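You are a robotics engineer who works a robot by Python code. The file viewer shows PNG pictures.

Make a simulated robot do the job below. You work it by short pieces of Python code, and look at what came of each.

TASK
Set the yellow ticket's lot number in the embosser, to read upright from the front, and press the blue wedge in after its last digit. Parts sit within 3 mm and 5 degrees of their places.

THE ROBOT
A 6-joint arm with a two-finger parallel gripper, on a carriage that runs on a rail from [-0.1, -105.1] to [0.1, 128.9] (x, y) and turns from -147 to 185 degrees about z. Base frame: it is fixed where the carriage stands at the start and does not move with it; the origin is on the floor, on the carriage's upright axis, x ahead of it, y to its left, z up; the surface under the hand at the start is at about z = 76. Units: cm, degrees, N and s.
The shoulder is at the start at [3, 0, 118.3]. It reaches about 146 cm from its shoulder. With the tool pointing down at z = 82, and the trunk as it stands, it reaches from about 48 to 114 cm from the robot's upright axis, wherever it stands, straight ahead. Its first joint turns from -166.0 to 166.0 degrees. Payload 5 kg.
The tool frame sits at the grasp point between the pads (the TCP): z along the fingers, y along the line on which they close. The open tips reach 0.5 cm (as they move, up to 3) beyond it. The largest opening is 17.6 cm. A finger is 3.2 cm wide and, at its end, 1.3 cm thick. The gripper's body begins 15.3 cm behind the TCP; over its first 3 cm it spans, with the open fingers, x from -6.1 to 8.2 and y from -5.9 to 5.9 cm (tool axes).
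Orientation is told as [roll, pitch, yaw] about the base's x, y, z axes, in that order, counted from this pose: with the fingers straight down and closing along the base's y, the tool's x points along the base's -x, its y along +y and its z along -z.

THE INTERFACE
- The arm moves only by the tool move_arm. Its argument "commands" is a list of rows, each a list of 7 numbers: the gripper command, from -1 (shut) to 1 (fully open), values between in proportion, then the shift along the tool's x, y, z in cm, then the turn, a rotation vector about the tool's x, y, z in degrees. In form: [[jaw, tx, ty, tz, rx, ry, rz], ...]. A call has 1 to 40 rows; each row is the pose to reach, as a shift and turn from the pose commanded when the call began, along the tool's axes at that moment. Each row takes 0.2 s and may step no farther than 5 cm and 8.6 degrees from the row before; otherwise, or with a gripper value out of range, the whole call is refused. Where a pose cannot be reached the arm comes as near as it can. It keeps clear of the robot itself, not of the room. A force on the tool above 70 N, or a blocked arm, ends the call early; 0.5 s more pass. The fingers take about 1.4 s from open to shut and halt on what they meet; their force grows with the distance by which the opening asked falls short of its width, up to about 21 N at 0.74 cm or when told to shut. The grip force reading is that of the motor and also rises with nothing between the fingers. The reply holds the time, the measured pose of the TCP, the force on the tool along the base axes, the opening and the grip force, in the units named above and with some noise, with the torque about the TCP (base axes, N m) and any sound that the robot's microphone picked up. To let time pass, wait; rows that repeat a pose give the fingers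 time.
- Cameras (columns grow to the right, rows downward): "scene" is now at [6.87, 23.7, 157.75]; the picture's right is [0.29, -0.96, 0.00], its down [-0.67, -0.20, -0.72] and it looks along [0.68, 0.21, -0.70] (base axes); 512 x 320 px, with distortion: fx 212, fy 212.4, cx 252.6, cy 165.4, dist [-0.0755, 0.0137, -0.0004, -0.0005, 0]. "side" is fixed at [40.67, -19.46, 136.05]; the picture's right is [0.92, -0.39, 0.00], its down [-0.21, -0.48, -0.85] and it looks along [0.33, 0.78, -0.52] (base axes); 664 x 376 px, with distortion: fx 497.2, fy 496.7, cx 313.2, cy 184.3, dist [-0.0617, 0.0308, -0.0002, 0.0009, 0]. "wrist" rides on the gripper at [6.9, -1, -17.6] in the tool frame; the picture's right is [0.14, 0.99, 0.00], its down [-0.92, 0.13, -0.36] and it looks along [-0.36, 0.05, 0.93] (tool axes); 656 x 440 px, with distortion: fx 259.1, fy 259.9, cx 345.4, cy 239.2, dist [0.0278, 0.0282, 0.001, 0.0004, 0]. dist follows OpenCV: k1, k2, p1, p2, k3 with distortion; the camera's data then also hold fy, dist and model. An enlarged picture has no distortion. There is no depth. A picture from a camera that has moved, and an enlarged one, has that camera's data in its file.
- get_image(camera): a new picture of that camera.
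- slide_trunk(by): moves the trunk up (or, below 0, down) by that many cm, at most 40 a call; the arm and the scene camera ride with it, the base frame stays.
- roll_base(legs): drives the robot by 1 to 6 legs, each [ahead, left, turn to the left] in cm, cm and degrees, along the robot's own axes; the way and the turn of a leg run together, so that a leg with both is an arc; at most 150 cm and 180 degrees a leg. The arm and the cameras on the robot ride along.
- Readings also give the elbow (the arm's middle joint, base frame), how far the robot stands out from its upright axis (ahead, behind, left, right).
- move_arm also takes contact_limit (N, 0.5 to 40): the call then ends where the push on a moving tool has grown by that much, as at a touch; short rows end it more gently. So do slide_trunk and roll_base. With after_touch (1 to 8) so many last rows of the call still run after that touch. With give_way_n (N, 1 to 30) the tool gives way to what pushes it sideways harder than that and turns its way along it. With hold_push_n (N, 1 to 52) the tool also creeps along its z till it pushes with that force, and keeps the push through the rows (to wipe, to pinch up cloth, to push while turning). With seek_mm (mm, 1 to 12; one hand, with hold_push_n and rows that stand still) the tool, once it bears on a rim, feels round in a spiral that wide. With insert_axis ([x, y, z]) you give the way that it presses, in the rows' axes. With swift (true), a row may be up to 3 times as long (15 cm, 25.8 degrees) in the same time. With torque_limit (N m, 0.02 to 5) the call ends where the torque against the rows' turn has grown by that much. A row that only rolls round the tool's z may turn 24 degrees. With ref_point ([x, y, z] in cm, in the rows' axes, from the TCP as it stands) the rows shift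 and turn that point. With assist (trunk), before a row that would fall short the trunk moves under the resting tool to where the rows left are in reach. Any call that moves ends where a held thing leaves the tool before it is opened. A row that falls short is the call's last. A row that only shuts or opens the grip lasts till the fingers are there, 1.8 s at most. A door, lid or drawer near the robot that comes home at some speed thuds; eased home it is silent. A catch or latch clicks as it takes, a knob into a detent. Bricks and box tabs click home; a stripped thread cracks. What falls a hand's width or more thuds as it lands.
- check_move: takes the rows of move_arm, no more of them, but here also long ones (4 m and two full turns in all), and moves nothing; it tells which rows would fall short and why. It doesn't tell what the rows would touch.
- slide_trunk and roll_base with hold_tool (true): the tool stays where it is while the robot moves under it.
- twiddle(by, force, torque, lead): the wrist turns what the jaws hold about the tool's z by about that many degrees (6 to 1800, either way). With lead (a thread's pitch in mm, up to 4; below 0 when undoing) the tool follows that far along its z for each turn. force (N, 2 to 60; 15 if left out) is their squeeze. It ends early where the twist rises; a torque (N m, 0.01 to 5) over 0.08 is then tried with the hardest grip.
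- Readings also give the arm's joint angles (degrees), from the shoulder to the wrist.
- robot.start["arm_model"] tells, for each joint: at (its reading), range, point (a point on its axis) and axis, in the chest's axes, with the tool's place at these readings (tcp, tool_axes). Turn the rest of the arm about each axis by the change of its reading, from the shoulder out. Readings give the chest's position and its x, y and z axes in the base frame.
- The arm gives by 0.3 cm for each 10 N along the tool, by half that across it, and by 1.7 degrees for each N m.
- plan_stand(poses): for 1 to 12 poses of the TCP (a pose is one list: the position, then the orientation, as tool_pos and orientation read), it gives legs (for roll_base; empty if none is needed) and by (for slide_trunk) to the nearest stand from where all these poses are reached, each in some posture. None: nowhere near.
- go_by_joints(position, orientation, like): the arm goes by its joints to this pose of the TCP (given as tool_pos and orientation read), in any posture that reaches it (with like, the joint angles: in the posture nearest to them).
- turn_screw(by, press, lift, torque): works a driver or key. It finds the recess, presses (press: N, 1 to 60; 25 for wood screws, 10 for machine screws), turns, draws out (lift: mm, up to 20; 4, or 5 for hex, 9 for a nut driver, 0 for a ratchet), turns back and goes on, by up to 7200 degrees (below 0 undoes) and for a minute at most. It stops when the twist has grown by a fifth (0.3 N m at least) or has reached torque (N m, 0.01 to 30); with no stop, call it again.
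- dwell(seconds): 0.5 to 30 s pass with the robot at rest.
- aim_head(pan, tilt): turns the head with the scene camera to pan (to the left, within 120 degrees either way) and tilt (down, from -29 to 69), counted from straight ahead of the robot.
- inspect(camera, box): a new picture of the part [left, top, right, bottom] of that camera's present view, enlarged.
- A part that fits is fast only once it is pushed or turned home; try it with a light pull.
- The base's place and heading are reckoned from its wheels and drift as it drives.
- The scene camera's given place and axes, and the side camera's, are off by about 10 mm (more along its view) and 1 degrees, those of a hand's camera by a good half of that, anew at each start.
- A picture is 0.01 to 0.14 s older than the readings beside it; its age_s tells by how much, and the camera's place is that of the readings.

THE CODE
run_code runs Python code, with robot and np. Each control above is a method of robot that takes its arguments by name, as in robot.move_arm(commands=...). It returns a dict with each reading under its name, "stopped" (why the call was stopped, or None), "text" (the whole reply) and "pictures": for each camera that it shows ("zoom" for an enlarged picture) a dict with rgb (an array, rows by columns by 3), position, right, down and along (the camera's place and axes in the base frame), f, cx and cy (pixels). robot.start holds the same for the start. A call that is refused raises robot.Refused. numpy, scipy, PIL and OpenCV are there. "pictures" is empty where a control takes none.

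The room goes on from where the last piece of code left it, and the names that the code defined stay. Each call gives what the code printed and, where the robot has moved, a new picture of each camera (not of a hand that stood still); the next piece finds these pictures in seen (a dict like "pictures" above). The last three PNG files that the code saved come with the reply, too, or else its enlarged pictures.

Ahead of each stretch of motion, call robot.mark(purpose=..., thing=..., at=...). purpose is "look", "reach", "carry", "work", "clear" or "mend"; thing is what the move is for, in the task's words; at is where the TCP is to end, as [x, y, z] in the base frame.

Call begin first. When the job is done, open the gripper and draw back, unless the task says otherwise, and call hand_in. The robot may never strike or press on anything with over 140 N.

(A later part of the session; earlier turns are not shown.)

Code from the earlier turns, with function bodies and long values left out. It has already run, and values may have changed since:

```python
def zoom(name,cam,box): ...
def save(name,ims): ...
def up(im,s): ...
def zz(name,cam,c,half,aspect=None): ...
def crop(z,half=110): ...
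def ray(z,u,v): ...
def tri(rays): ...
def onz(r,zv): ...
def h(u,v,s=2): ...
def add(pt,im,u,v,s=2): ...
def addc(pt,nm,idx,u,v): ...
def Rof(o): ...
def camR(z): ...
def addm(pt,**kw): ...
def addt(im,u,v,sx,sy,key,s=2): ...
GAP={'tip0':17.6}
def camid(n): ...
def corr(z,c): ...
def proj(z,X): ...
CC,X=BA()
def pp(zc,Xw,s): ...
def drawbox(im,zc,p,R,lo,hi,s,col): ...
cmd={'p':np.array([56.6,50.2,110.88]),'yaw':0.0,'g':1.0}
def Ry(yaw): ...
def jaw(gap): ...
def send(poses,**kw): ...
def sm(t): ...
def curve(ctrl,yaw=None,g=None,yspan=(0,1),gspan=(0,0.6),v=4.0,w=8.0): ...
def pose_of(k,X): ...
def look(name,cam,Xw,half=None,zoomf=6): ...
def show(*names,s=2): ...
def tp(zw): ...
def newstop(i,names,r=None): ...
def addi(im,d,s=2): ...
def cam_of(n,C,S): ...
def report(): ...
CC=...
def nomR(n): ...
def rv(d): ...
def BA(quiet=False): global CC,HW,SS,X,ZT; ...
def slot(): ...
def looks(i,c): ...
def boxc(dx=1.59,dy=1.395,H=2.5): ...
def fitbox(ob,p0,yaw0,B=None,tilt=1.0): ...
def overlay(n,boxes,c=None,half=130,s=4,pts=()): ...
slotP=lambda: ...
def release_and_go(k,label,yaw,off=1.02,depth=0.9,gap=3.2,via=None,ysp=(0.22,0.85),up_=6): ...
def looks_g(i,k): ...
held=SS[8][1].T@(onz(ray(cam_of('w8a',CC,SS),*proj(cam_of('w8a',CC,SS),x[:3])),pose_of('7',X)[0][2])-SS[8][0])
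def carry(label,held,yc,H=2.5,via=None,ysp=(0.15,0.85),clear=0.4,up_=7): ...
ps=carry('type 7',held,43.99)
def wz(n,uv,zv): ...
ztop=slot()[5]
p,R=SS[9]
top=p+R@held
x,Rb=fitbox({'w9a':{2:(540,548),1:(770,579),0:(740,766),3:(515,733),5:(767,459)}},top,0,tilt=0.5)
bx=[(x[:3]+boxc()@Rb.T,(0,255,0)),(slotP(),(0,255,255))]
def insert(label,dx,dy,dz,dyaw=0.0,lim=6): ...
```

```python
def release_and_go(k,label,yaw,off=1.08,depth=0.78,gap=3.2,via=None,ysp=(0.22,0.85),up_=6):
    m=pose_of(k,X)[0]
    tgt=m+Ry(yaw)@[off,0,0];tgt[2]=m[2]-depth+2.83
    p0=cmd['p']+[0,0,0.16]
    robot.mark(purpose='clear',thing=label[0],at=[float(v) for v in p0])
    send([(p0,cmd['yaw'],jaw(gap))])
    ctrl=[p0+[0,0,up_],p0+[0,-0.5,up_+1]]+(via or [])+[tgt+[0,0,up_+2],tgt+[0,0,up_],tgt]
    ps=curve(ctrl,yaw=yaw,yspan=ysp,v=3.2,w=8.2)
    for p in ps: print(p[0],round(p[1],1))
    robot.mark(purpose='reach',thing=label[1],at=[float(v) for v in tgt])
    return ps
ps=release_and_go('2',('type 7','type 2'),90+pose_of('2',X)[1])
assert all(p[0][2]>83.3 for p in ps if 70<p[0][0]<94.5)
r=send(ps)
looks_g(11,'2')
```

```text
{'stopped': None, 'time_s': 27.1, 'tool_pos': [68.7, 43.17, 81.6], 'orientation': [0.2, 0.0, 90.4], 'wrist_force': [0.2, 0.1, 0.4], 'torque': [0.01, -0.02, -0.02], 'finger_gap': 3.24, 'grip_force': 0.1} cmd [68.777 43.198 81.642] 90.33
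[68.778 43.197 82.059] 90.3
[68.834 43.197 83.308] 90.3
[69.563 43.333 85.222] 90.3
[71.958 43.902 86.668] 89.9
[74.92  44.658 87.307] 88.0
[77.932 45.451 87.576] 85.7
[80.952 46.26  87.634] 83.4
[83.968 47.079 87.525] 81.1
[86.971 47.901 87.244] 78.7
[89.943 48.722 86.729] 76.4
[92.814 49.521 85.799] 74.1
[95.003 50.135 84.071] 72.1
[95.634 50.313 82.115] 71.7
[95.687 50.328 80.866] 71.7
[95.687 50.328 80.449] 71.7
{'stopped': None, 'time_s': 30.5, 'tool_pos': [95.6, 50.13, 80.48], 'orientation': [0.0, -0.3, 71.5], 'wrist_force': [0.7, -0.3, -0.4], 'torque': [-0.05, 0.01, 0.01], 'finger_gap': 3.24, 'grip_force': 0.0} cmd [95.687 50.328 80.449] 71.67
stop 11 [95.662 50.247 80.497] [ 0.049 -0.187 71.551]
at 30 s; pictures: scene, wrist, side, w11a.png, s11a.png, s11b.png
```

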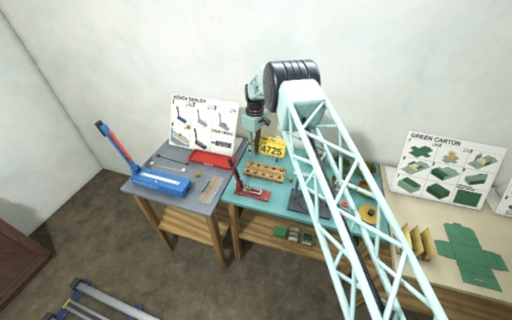

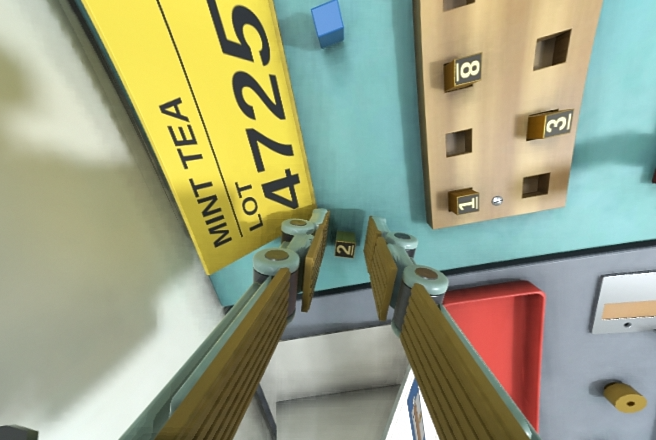

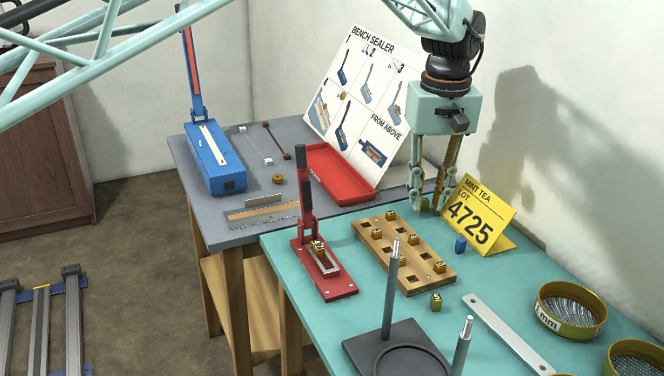

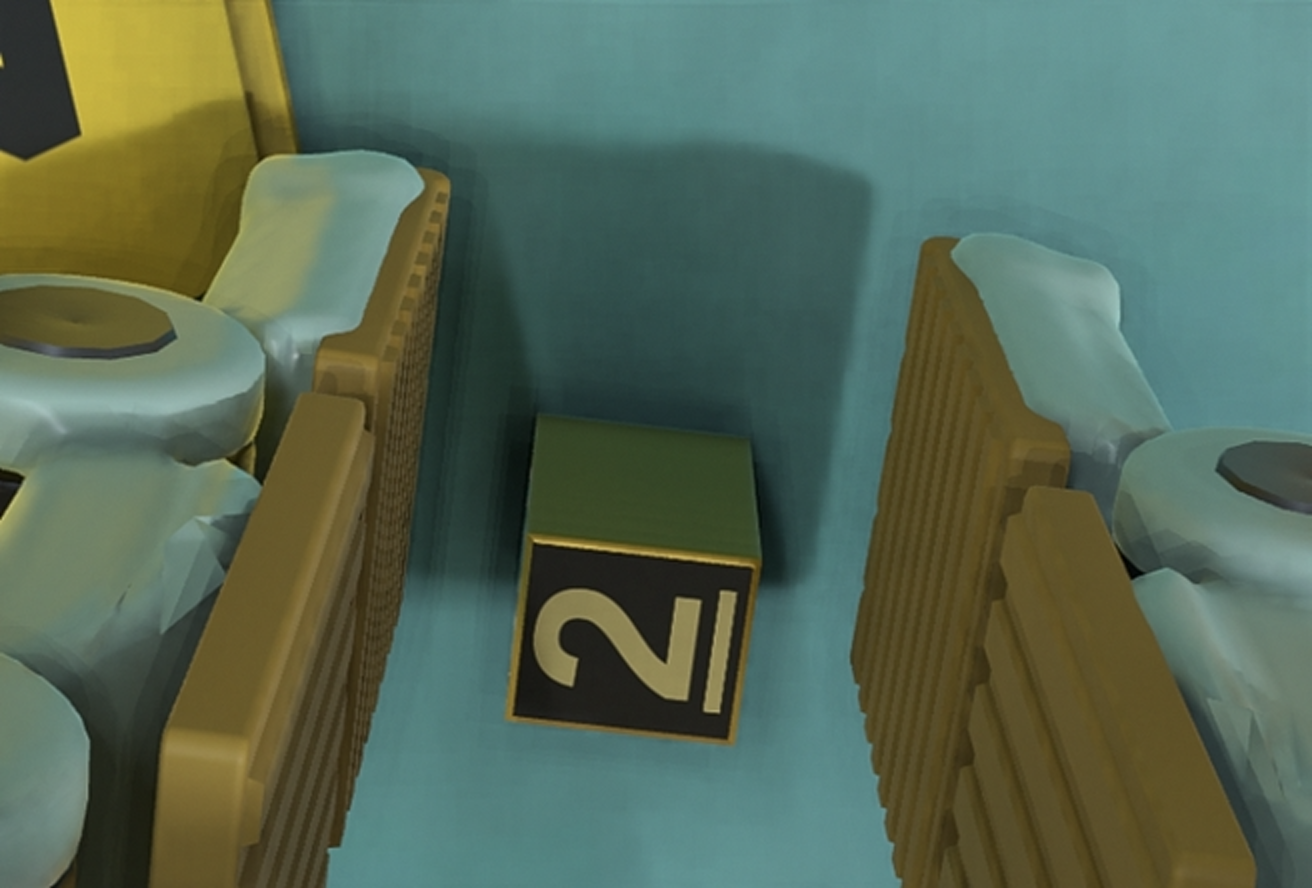

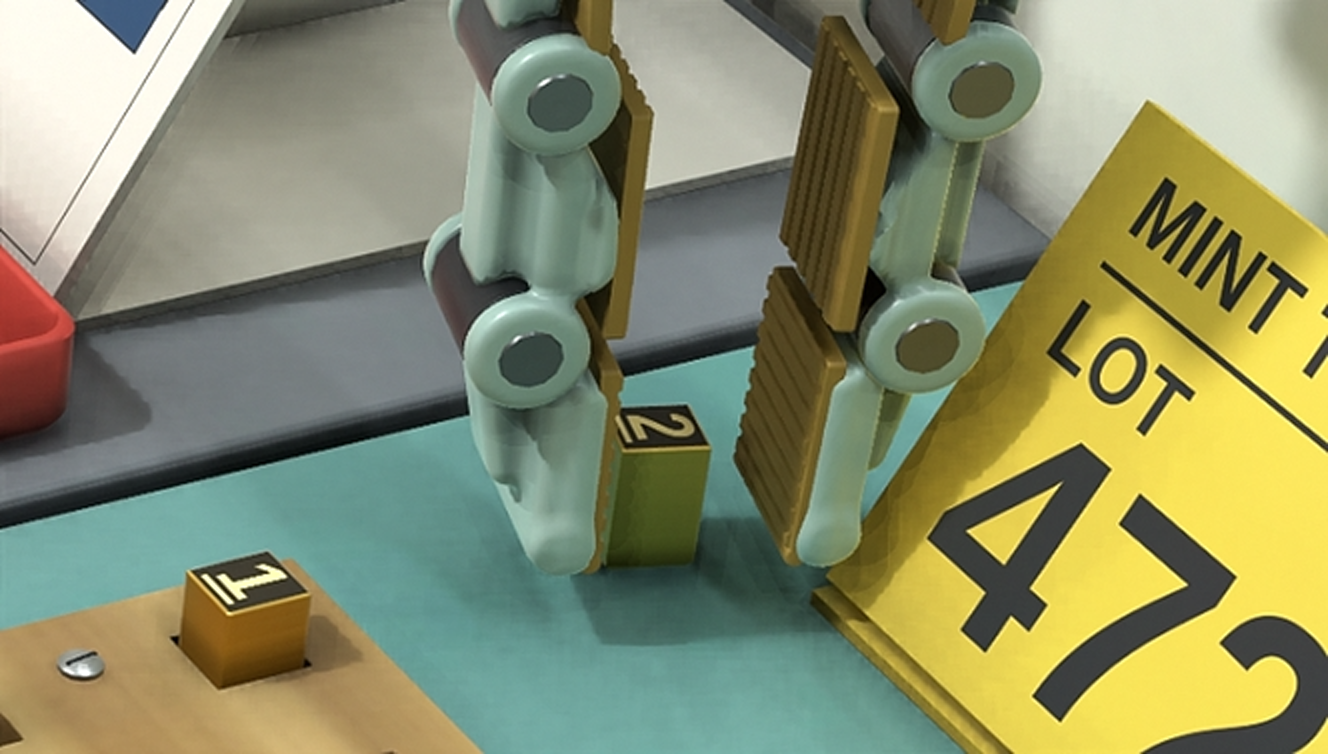

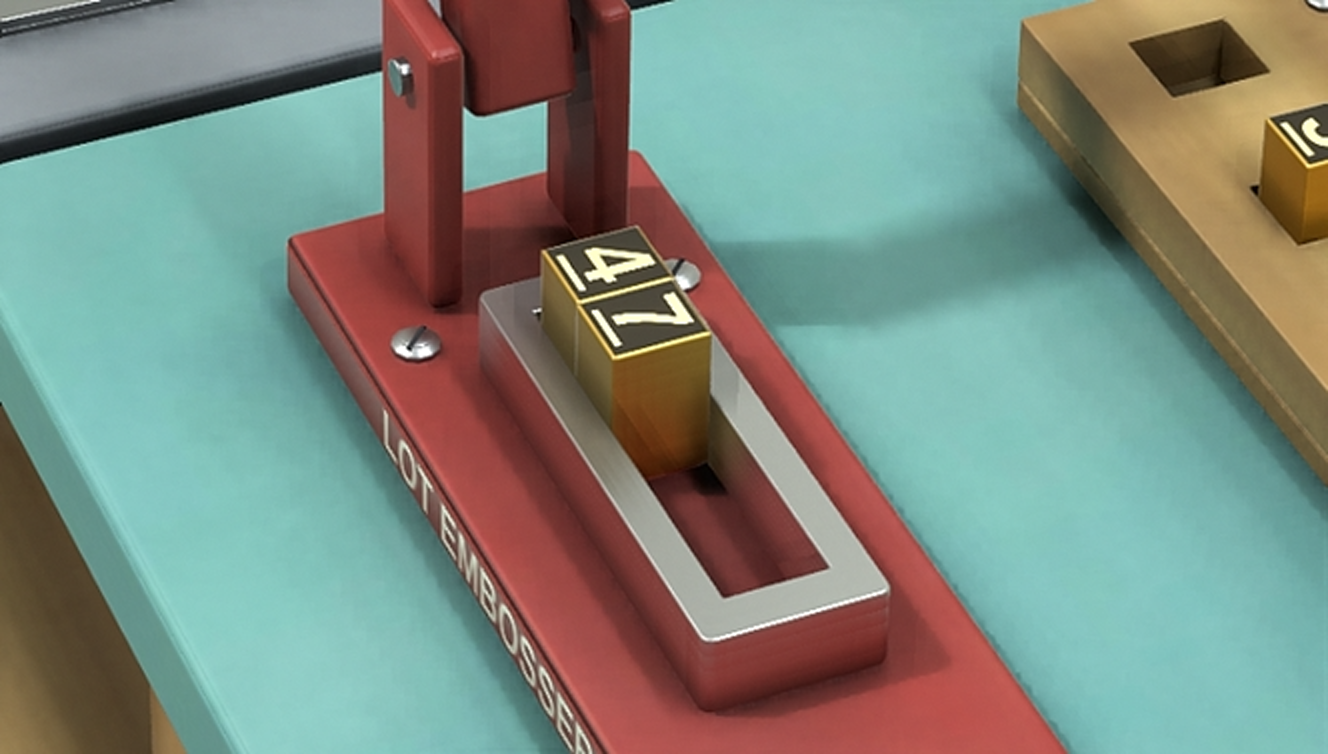

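```python
addi('w11a',{'2_0':(733,745),'2_1':(761,560),'2_2':(528,533),'2_3':(505,721)})
GAP['tip3c']=3.24
addt('w11a',449,180,1,-1,'tip3c');addt('w11a',922,241,1,1,'tip3c');addt('w11a',851,660,-1,1,'tip3c');addt('s11a',788,564,1,-1,'tip3c');addt('s11a',735,460,-1,-1,'tip3c')
BA(True)
m,a,_,_=pose_of('2',X);ht=SS[11][1].T@(m-SS[11][0]);print('in tool',ht,a)
assert abs(ht[0]+1.1)<0.2 and abs(ht[1])<0.15 and abs(ht[2]-2.05)<0.15
corrv=np.array([ht[0]+1.1,ht[1],0]);corrv[np.abs(corrv)<0.05]=0
tgt=cmd['p']+Ry(cmd['yaw'])@corrv
robot.mark(purpose='reach',thing='type 2',at=[float(v) for v in tgt])
rows=[(tgt,cmd['yaw'],cmd['g'])] if corrv.any() else []
r=send(rows+[(tgt,cmd['yaw'],jaw(0.7))])
look('w12a','wrist',cmd['p']+Ry(cmd['yaw'])@[0,0,2.5],zoomf=6)
look('s12a','side',m+[0,0,1],zoomf=6)
look('w12b','wrist',[94.3,37.5,78],zoomf=6)
newstop(12,['w12a','s12a','w12b']);show('w12a','s12a','w12b')
```

```text
cost 96.4 635 {'w': array([-0.029, -0.154,  0.099,  0.124, -0.376,  0.317]), 's': array([-0.565,  0.432,  0.577, -0.024,  0.195, -0.44 ]), 'c': array([ 0.531,  0.31 ,  1.27 ,  0.239, -0.498, -0.126])} 1.574 {'tip0': 0.47, 'tip1': 2.97, 'tip2': 2.72, 'tip3': 2.9, 'tip3b': 2.91, 'tip3c': 2.97}
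10 [68.749 43.135 81.64 ] [-0.088 -0.06  90.346] [-0. -0. -0.  0. -0.  0.]
11 [95.633 50.181 80.449] [ 0.06  -0.169 71.52 ] [-0.029 -0.066 -0.048 -0.014  0.016 -0.031]
[(('tkR', 'c_lev'), 2.8), (('4n_0', 'c2a'), -2.5), (('4n_2', 'c2a'), 3.1)]
in tool [-1.252  0.001  2.039] -17.998626401396802
{'stopped': None, 'time_s': 31.4, 'tool_pos': [95.68, 50.5, 80.31], 'orientation': [0.0, -0.3, 71.5], 'wrist_force': [0.7, 0.3, 0.5], 'torque': [0.01, 0.01, 0.0], 'finger_gap': 1.6, 'grip_force': 17.7} cmd [95.735 50.472 80.449] 71.67
stop 12 [95.718 50.502 80.377] [ 0.019 -0.19  71.543]
at 31 s; pictures: scene, wrist, side, w12a.png, s12a.png, w12b.png
```

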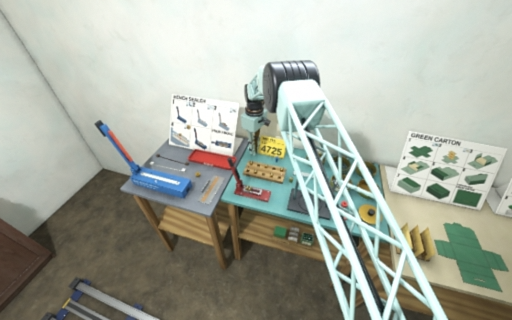

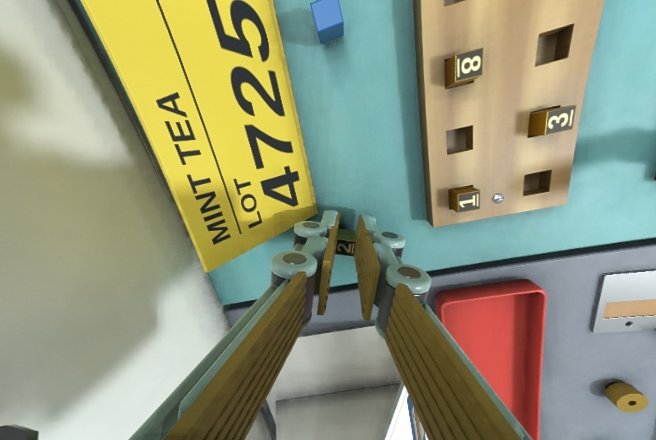

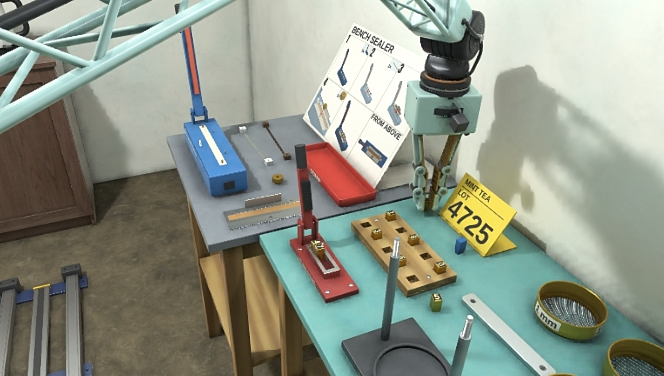

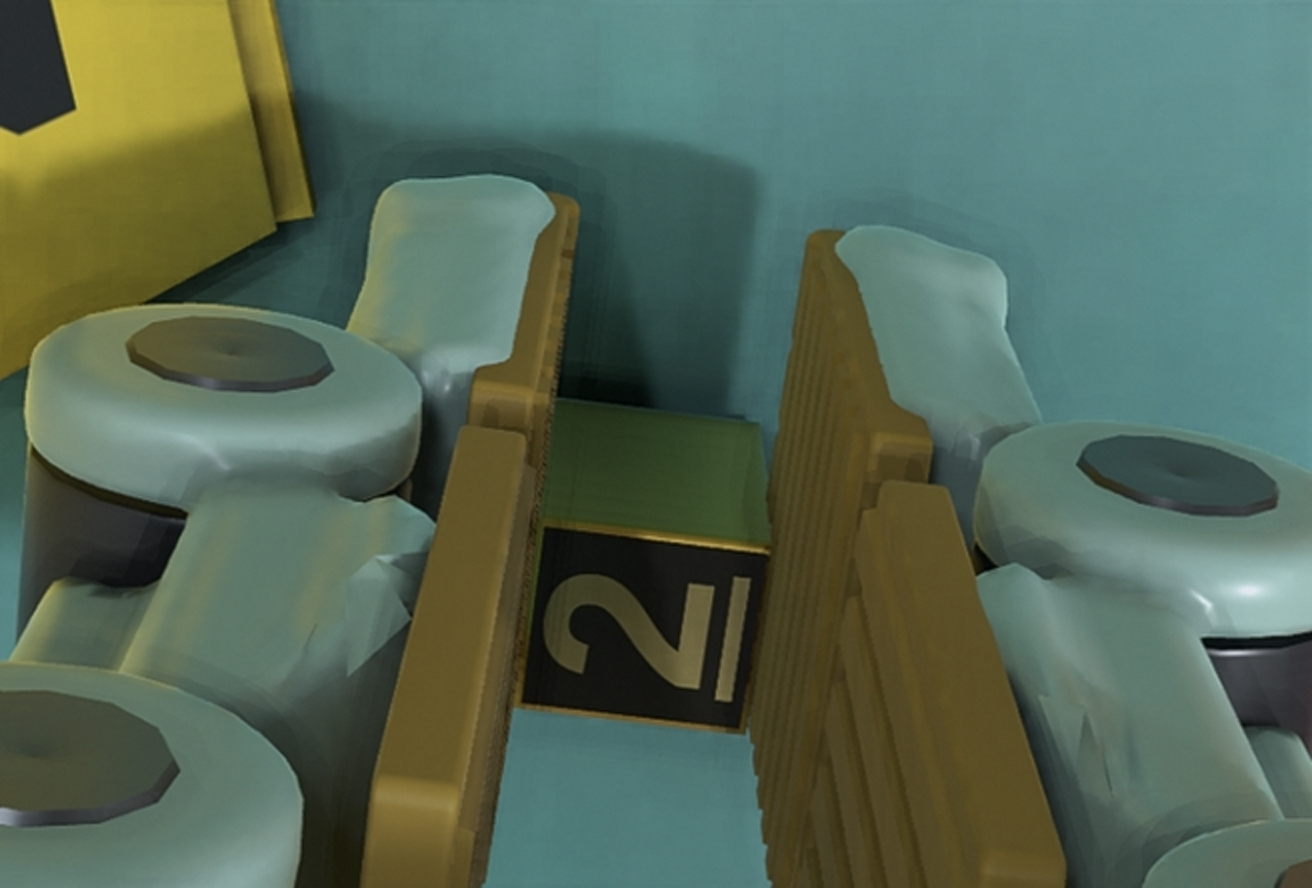

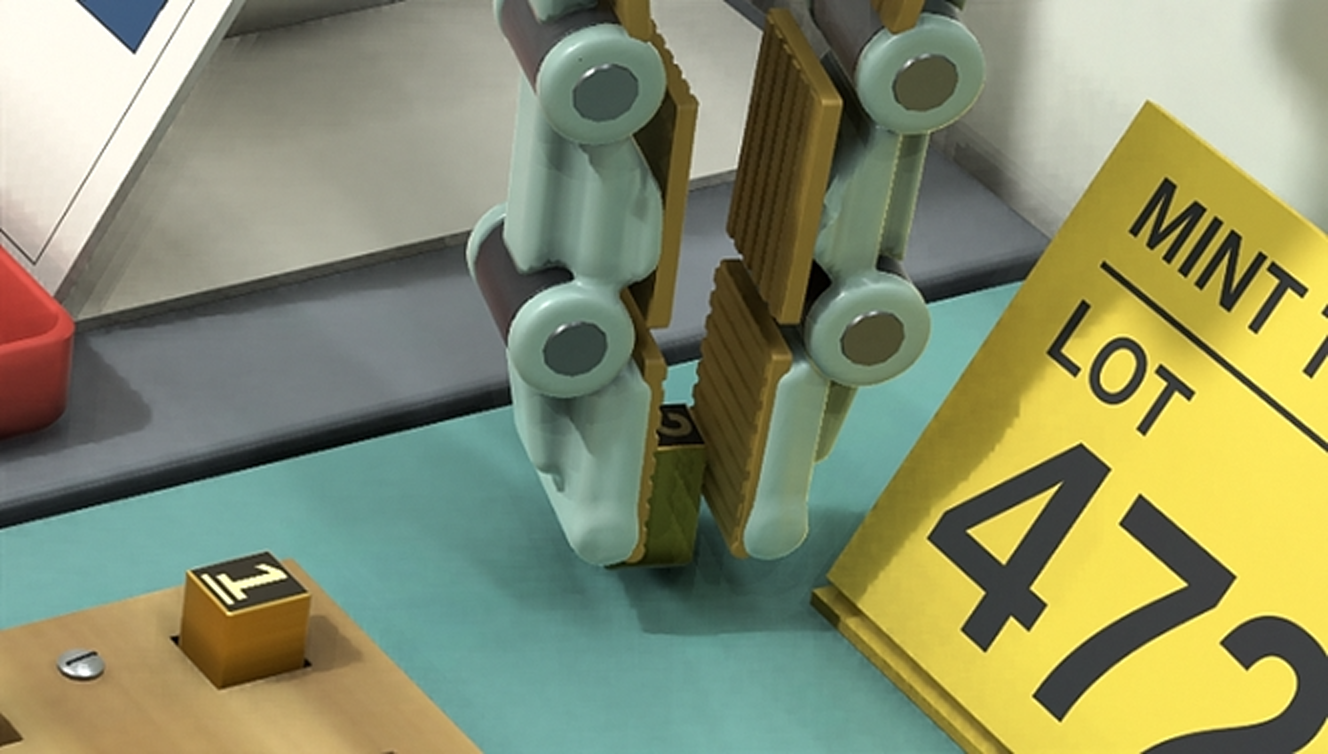

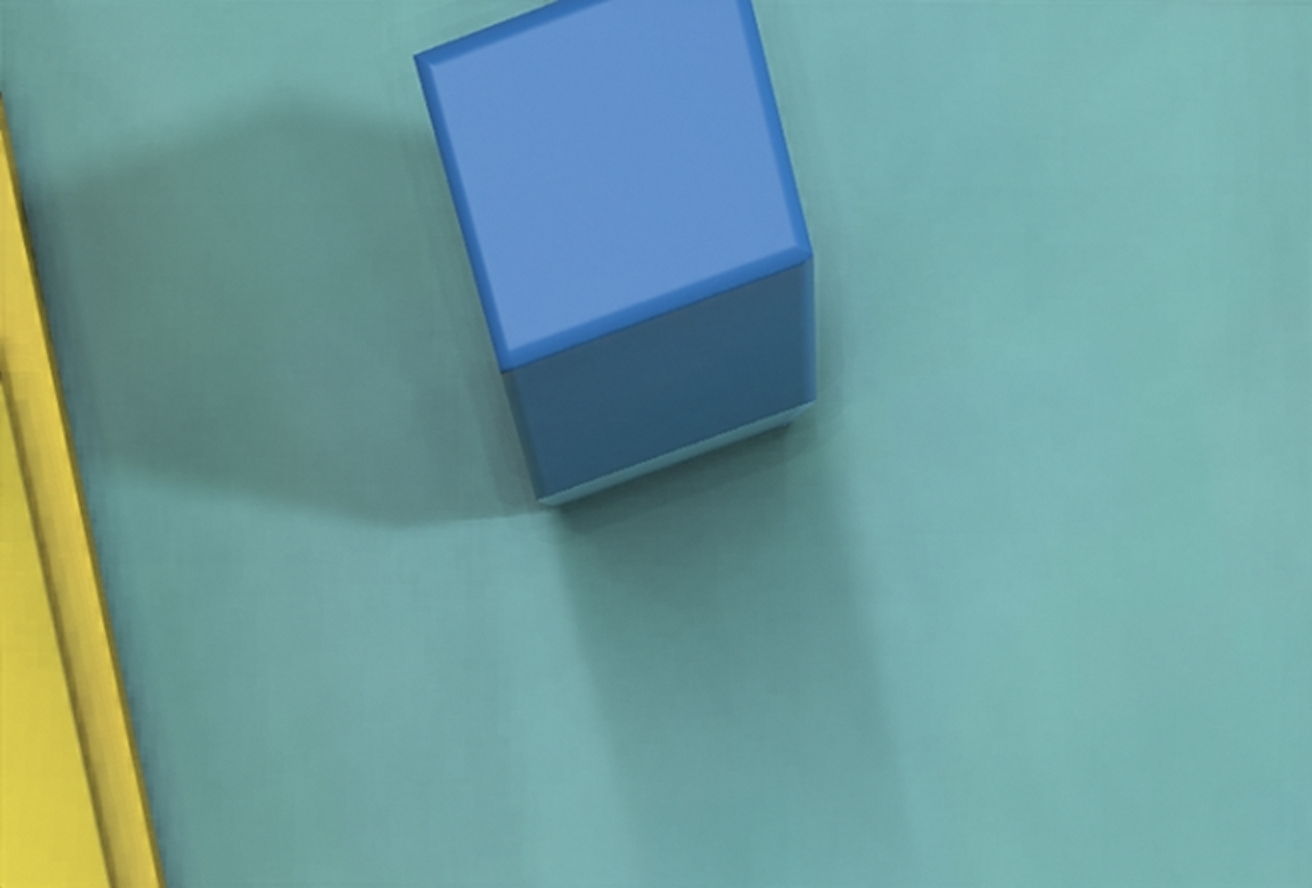

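```python
def held_from(n,ob,k,i,B=None):
    m,a,_,_=pose_of(k,X)
    x,R=fitbox({n:ob},m,a,B=B,tilt=0.5)
    zc=cam_of(n,CC,SS)
    hd=SS[i][1].T@(onz(ray(zc,*proj(zc,x[:3])),m[2])-SS[i][0]);print('held',hd);return hd
addi('w12b',{'w_0':(502,368),'w_1':(810,254),'w_3':(417,56)})
BA(True)
held=held_from('w12a',{2:(540,518),1:(772,548),0:(744,734),3:(517,706),5:(759,422)},'2',12)
ps=carry('type 2',held,42.58,ysp=(0.2,0.8))
assert all(p[0][2]>84.4 for p in ps if 70<p[0][0]<93)
r=send(ps)
looks(13,[68.77,43.5,79])
```

```text
cost 97.0 647 {'w': array([-0.03 , -0.154,  0.097,  0.128, -0.372,  0.307]), 's': array([-0.548,  0.432,  0.568, -0.025,  0.182, -0.447]), 'c': array([ 0.546,  0.31 ,  1.26 ,  0.239, -0.509, -0.136])} 1.574 {'tip0': 0.47, 'tip1': 2.97, 'tip2': 2.73, 'tip3': 2.9, 'tip3b': 2.91, 'tip3c': 2.97}
11 [95.635 50.19  80.45 ] [ 0.06  -0.169 71.52 ] [-0.027 -0.057 -0.047 -0.013  0.016 -0.031]
12 [95.709 50.466 80.384] [ 0.015 -0.179 71.537] [-0.009 -0.036  0.007 -0.011 -0.    -0.006]
[(('tkR', 'c_lev'), 2.8), (('4n_0', 'c2a'), -2.5), (('4n_2', 'c2a'), 3.1)]
top [96.049 51.564 78.225] rpy [ -0.161  -0.3   -18.249] foot [96.059 51.553 75.725] maxres 0.9
held [-1.065  0.015  1.979]
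[95.735 50.472 80.858] 71.7
[95.702 50.46  82.084] 71.7
[95.259 50.301 84.059] 71.7
[93.297 49.598 85.901] 72.6
[90.535 48.614 86.774] 74.9
[87.671 47.6   87.183] 77.3
[84.783 46.585 87.366] 79.7
[81.887 45.576 87.402] 82.1
[78.989 44.577 87.319] 84.5
[76.092 43.595 87.111] 86.9
[73.203 42.642 86.725] 89.2
[70.58  41.828 86.034] 90.1
[69.005 41.44  84.857] 90.1
[68.74  41.48  83.674] 90.1
[68.736 41.515 83.267] 90.1
{'stopped': None, 'time_s': 34.8, 'tool_pos': [68.81, 41.5, 83.21], 'orientation': [0.1, 0.1, 90.0], 'wrist_force': [-1.1, -0.3, -0.6], 'torque': [-0.02, 0.04, 0.0], 'finger_gap': 1.6, 'grip_force': 18.2} cmd [68.736 41.515 83.267] 90.07
stop 13 [68.795 41.517 83.218] [ 0.09  -0.006 89.988]
at 35 s; pictures: scene, wrist, side, w13a.png, s13a.png, w13b.png
```

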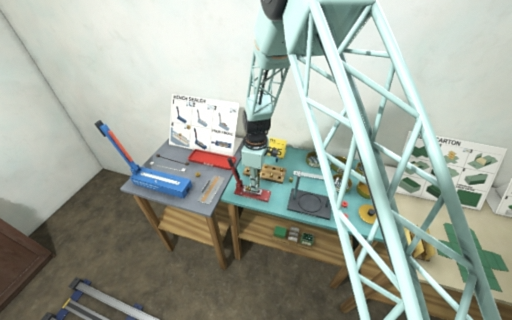

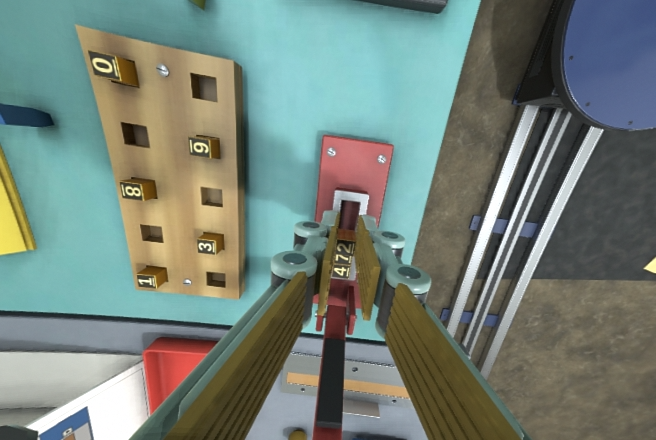

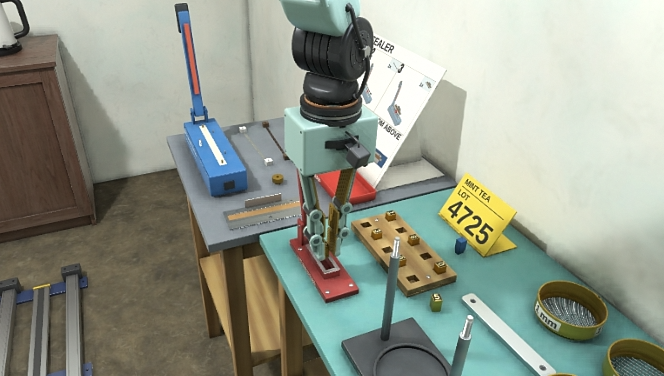

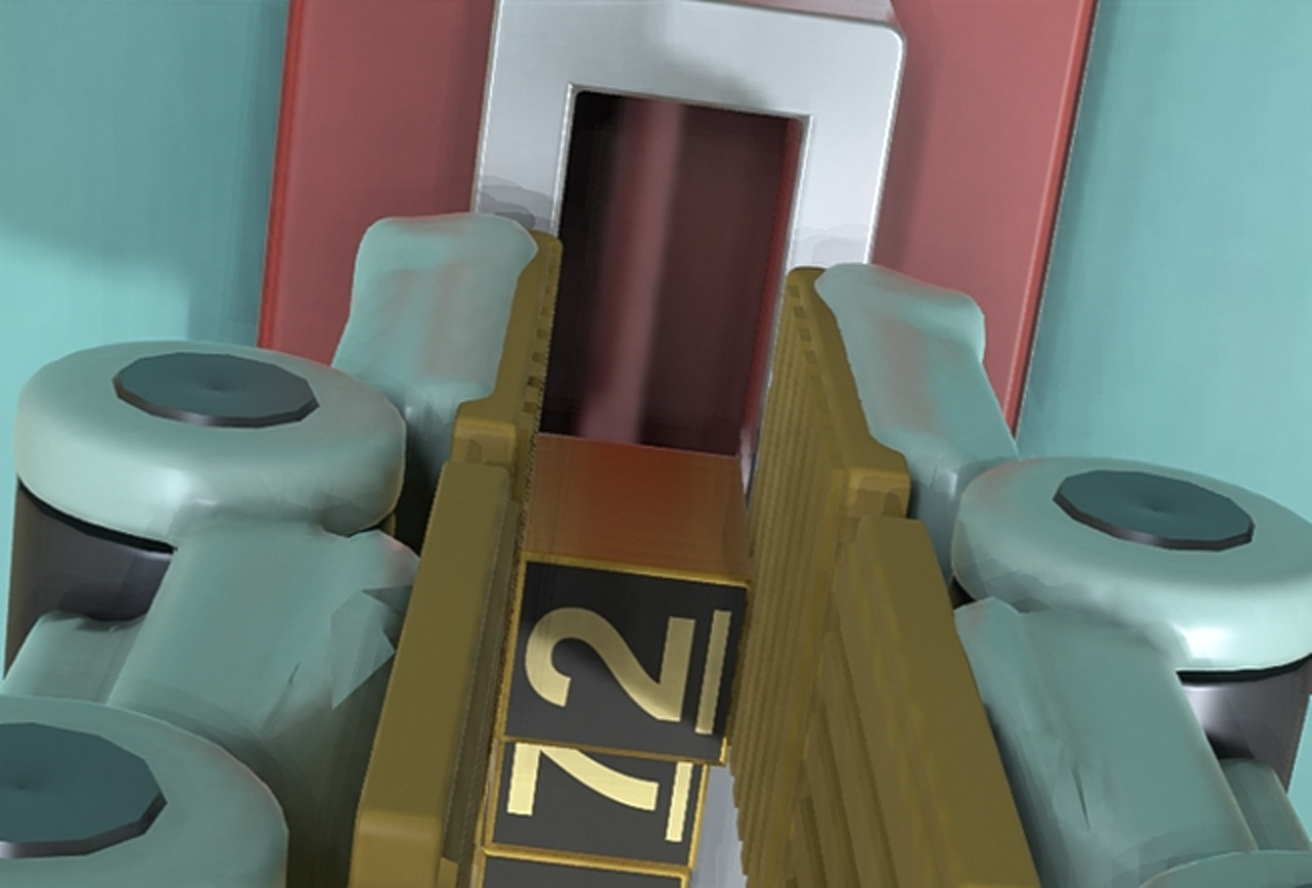

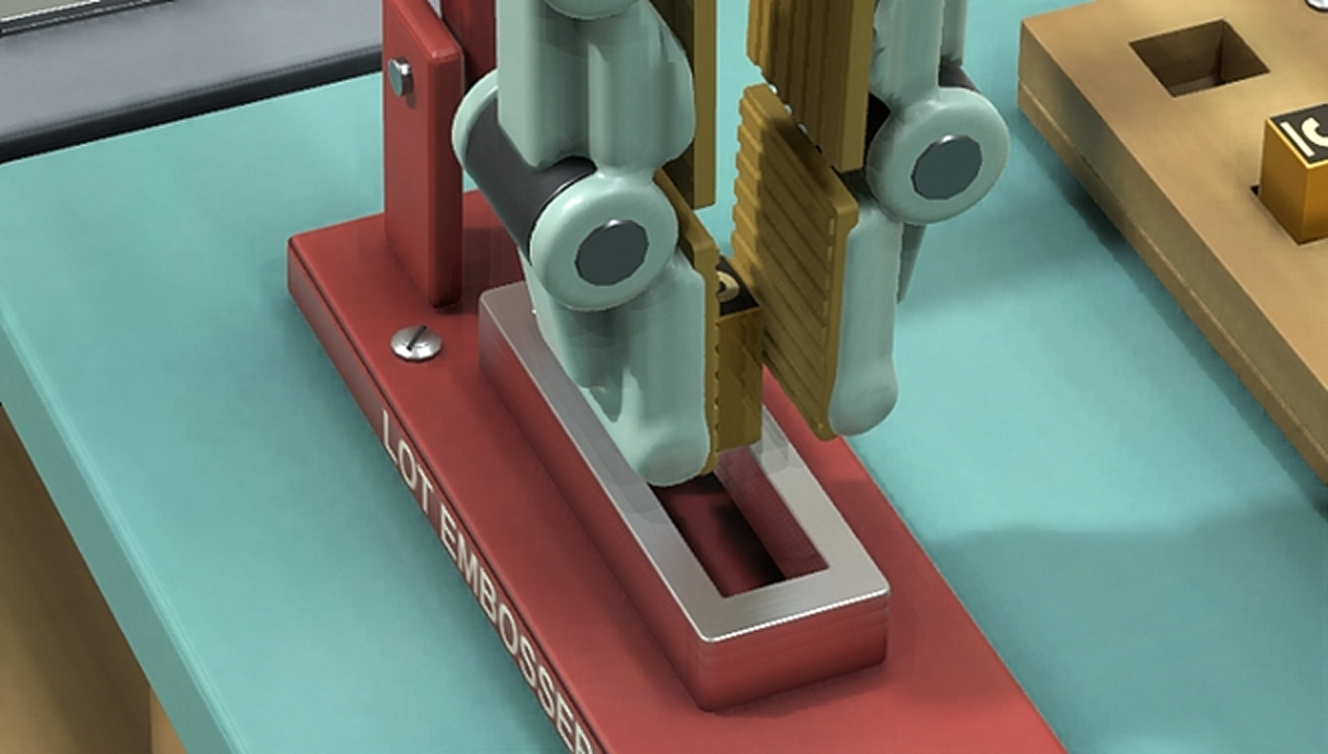

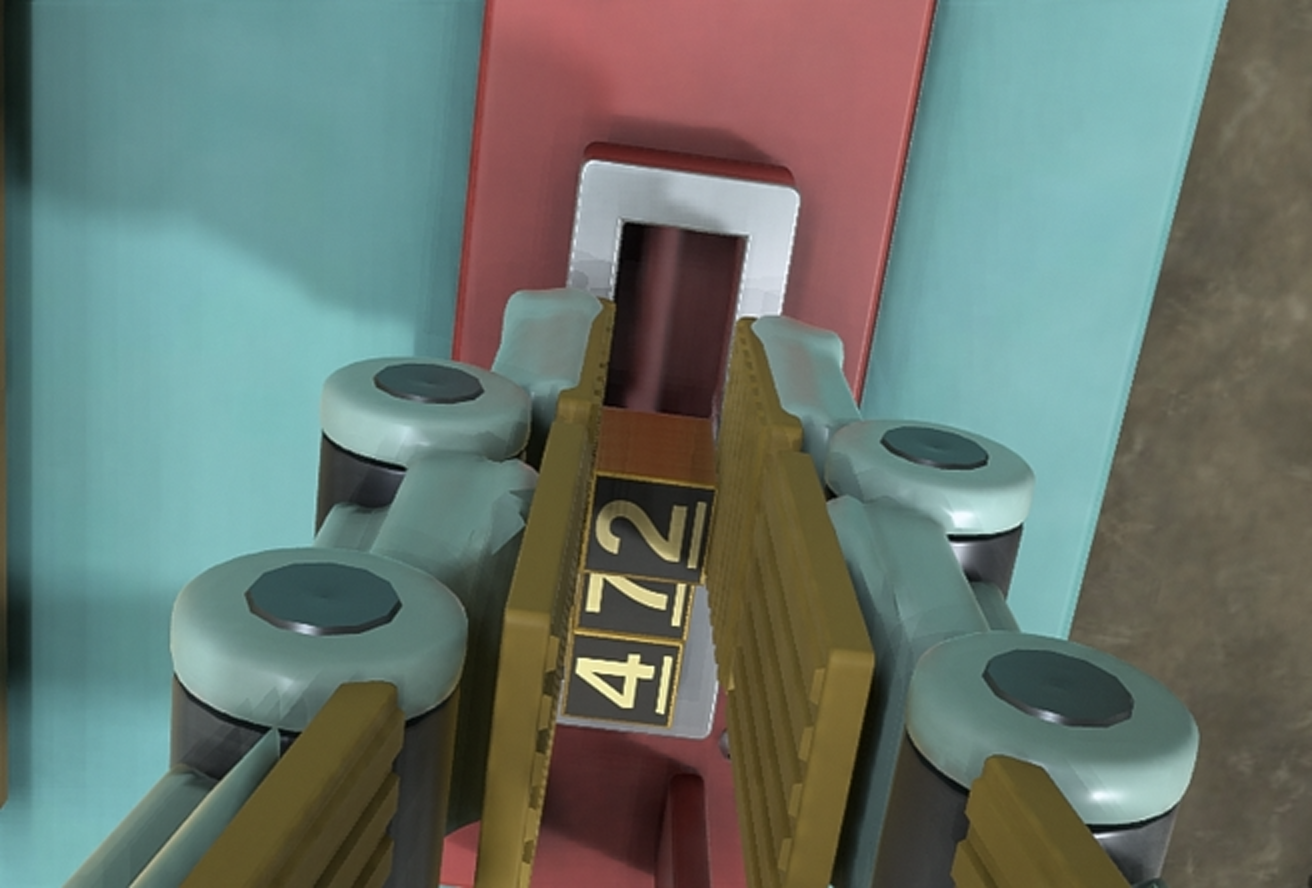

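```python
addi('w13a',{'iBR':(572,86),'iFR':(810,117)})
BA(True);ztop=slot()[5]
for uv in [(572,86),(557,230),(810,117),(757,452)]: print('edge',wz('w13a',uv,ztop))
p,R=SS[13];top=p+R@held;print('pred',top)
print('foot front',wz('w13a',(740,457),top[2]-2.5),'top corners',[wz('w13a',uv,top[2]) for uv in [(523,551),(751,582),(723,766),(498,739)]])
print('7 corner',wz('w13a',(691,871),79.47),wz('w13a',(483,846),79.47))
```

```text
cost 97.1 657 {'w': array([-0.03 , -0.154,  0.097,  0.127, -0.372,  0.305]), 's': array([-0.544,  0.432,  0.563, -0.025,  0.179, -0.448]), 'c': array([ 0.549,  0.31 ,  1.255,  0.238, -0.51 , -0.139])} 1.574 {'tip0': 0.47, 'tip1': 2.97, 'tip2': 2.73, 'tip3': 2.9, 'tip3b': 2.92, 'tip3c': 2.97}
12 [95.709 50.466 80.384] [ 0.015 -0.179 71.538] [-0.009 -0.037  0.007 -0.012 -0.    -0.006]
13 [68.798 41.527 83.213] [ 0.09  -0.009 89.985] [ 0.002  0.009 -0.005  0.003 -0.    -0.003]
[(('tkR', 'c_lev'), 2.8), (('4n_0', 'c2a'), -2.5), (('4n_2', 'c2a'), 3.1)]
edge [69.611 39.338 78.388]
edge [69.584 40.424 78.388]
edge [67.859 39.335 78.388]
edge [67.86  41.946 78.388]
pred [68.78  42.592 81.234]
foot front [68.011 41.886 78.734] top corners [array([69.566, 41.89 , 81.234]), array([68.015, 41.908, 81.234]), array([68.006, 43.283, 81.234]), array([69.569, 43.287, 81.234])]
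7 corner [67.956 44.993 79.47 ] [69.553 44.994 79.47 ]
at 35 s; pictures: none, as the robot has not moved
```

```python
r=insert('type 2',-0.08,0.28,-1.72,0.1)
looks(14,[68.77,43.5,79])
```

```text
{'stopped': "stopped in row 6: the force on the tool changed by as much as was asked; the commanded pose now lies on the row's line, as far along as the tool got", 'time_s': 36.9, 'tool_pos': [68.66, 41.76, 81.63], 'orientation': [0.1, 0.1, 90.0], 'wrist_force': [0.1, -0.4, -0.2], 'torque': [0.0, 0.01, 0.01], 'finger_gap': 1.6, 'grip_force': 17.4} cmd [68.66 41.76 81.63] 90.0
time_s: 36.9
tool_pos: [68.66, 41.76, 81.63]
orientation: [0.1, 0.1, 90.0]
wrist_force: [0.1, -0.4, -0.2]
torque: [0.0, 0.01, 0.01]
finger_gap: 1.6
grip_force: 17.4
joint angles: [-32.4, 51.4, 0.0, 103.0, 0.3, 25.7, -57.8]
elbow: [48.44, 28.87, 155.34]
joints allow a turn about the tool's z of: [230.0, -110.0]
trunk travel left (down, up): [-15.0, 20.0]
robot x, y, heading: [0.09, 0.08, 0.3]
stands out: [75.9, 24.7, 154.3, 125.8]
chest position: [-0.05, 0.02, 118.3]
chest axes: [[1.0, 0.0, 0.0], [0.0, 1.0, 0.0], [0.0, 0.0, 1.0]]
head pan, tilt: [16.9, 44.3]
stopped in row 6: the force on the tool changed by as much as was asked; the commanded pose now lies on the row's line, as far along as the tool got
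stop 14 [68.696 41.768 81.607] [ 0.095 -0.024 89.953]
at 37 s; pictures: scene, wrist, side, w14a.png, s14a.png, w14b.png
```

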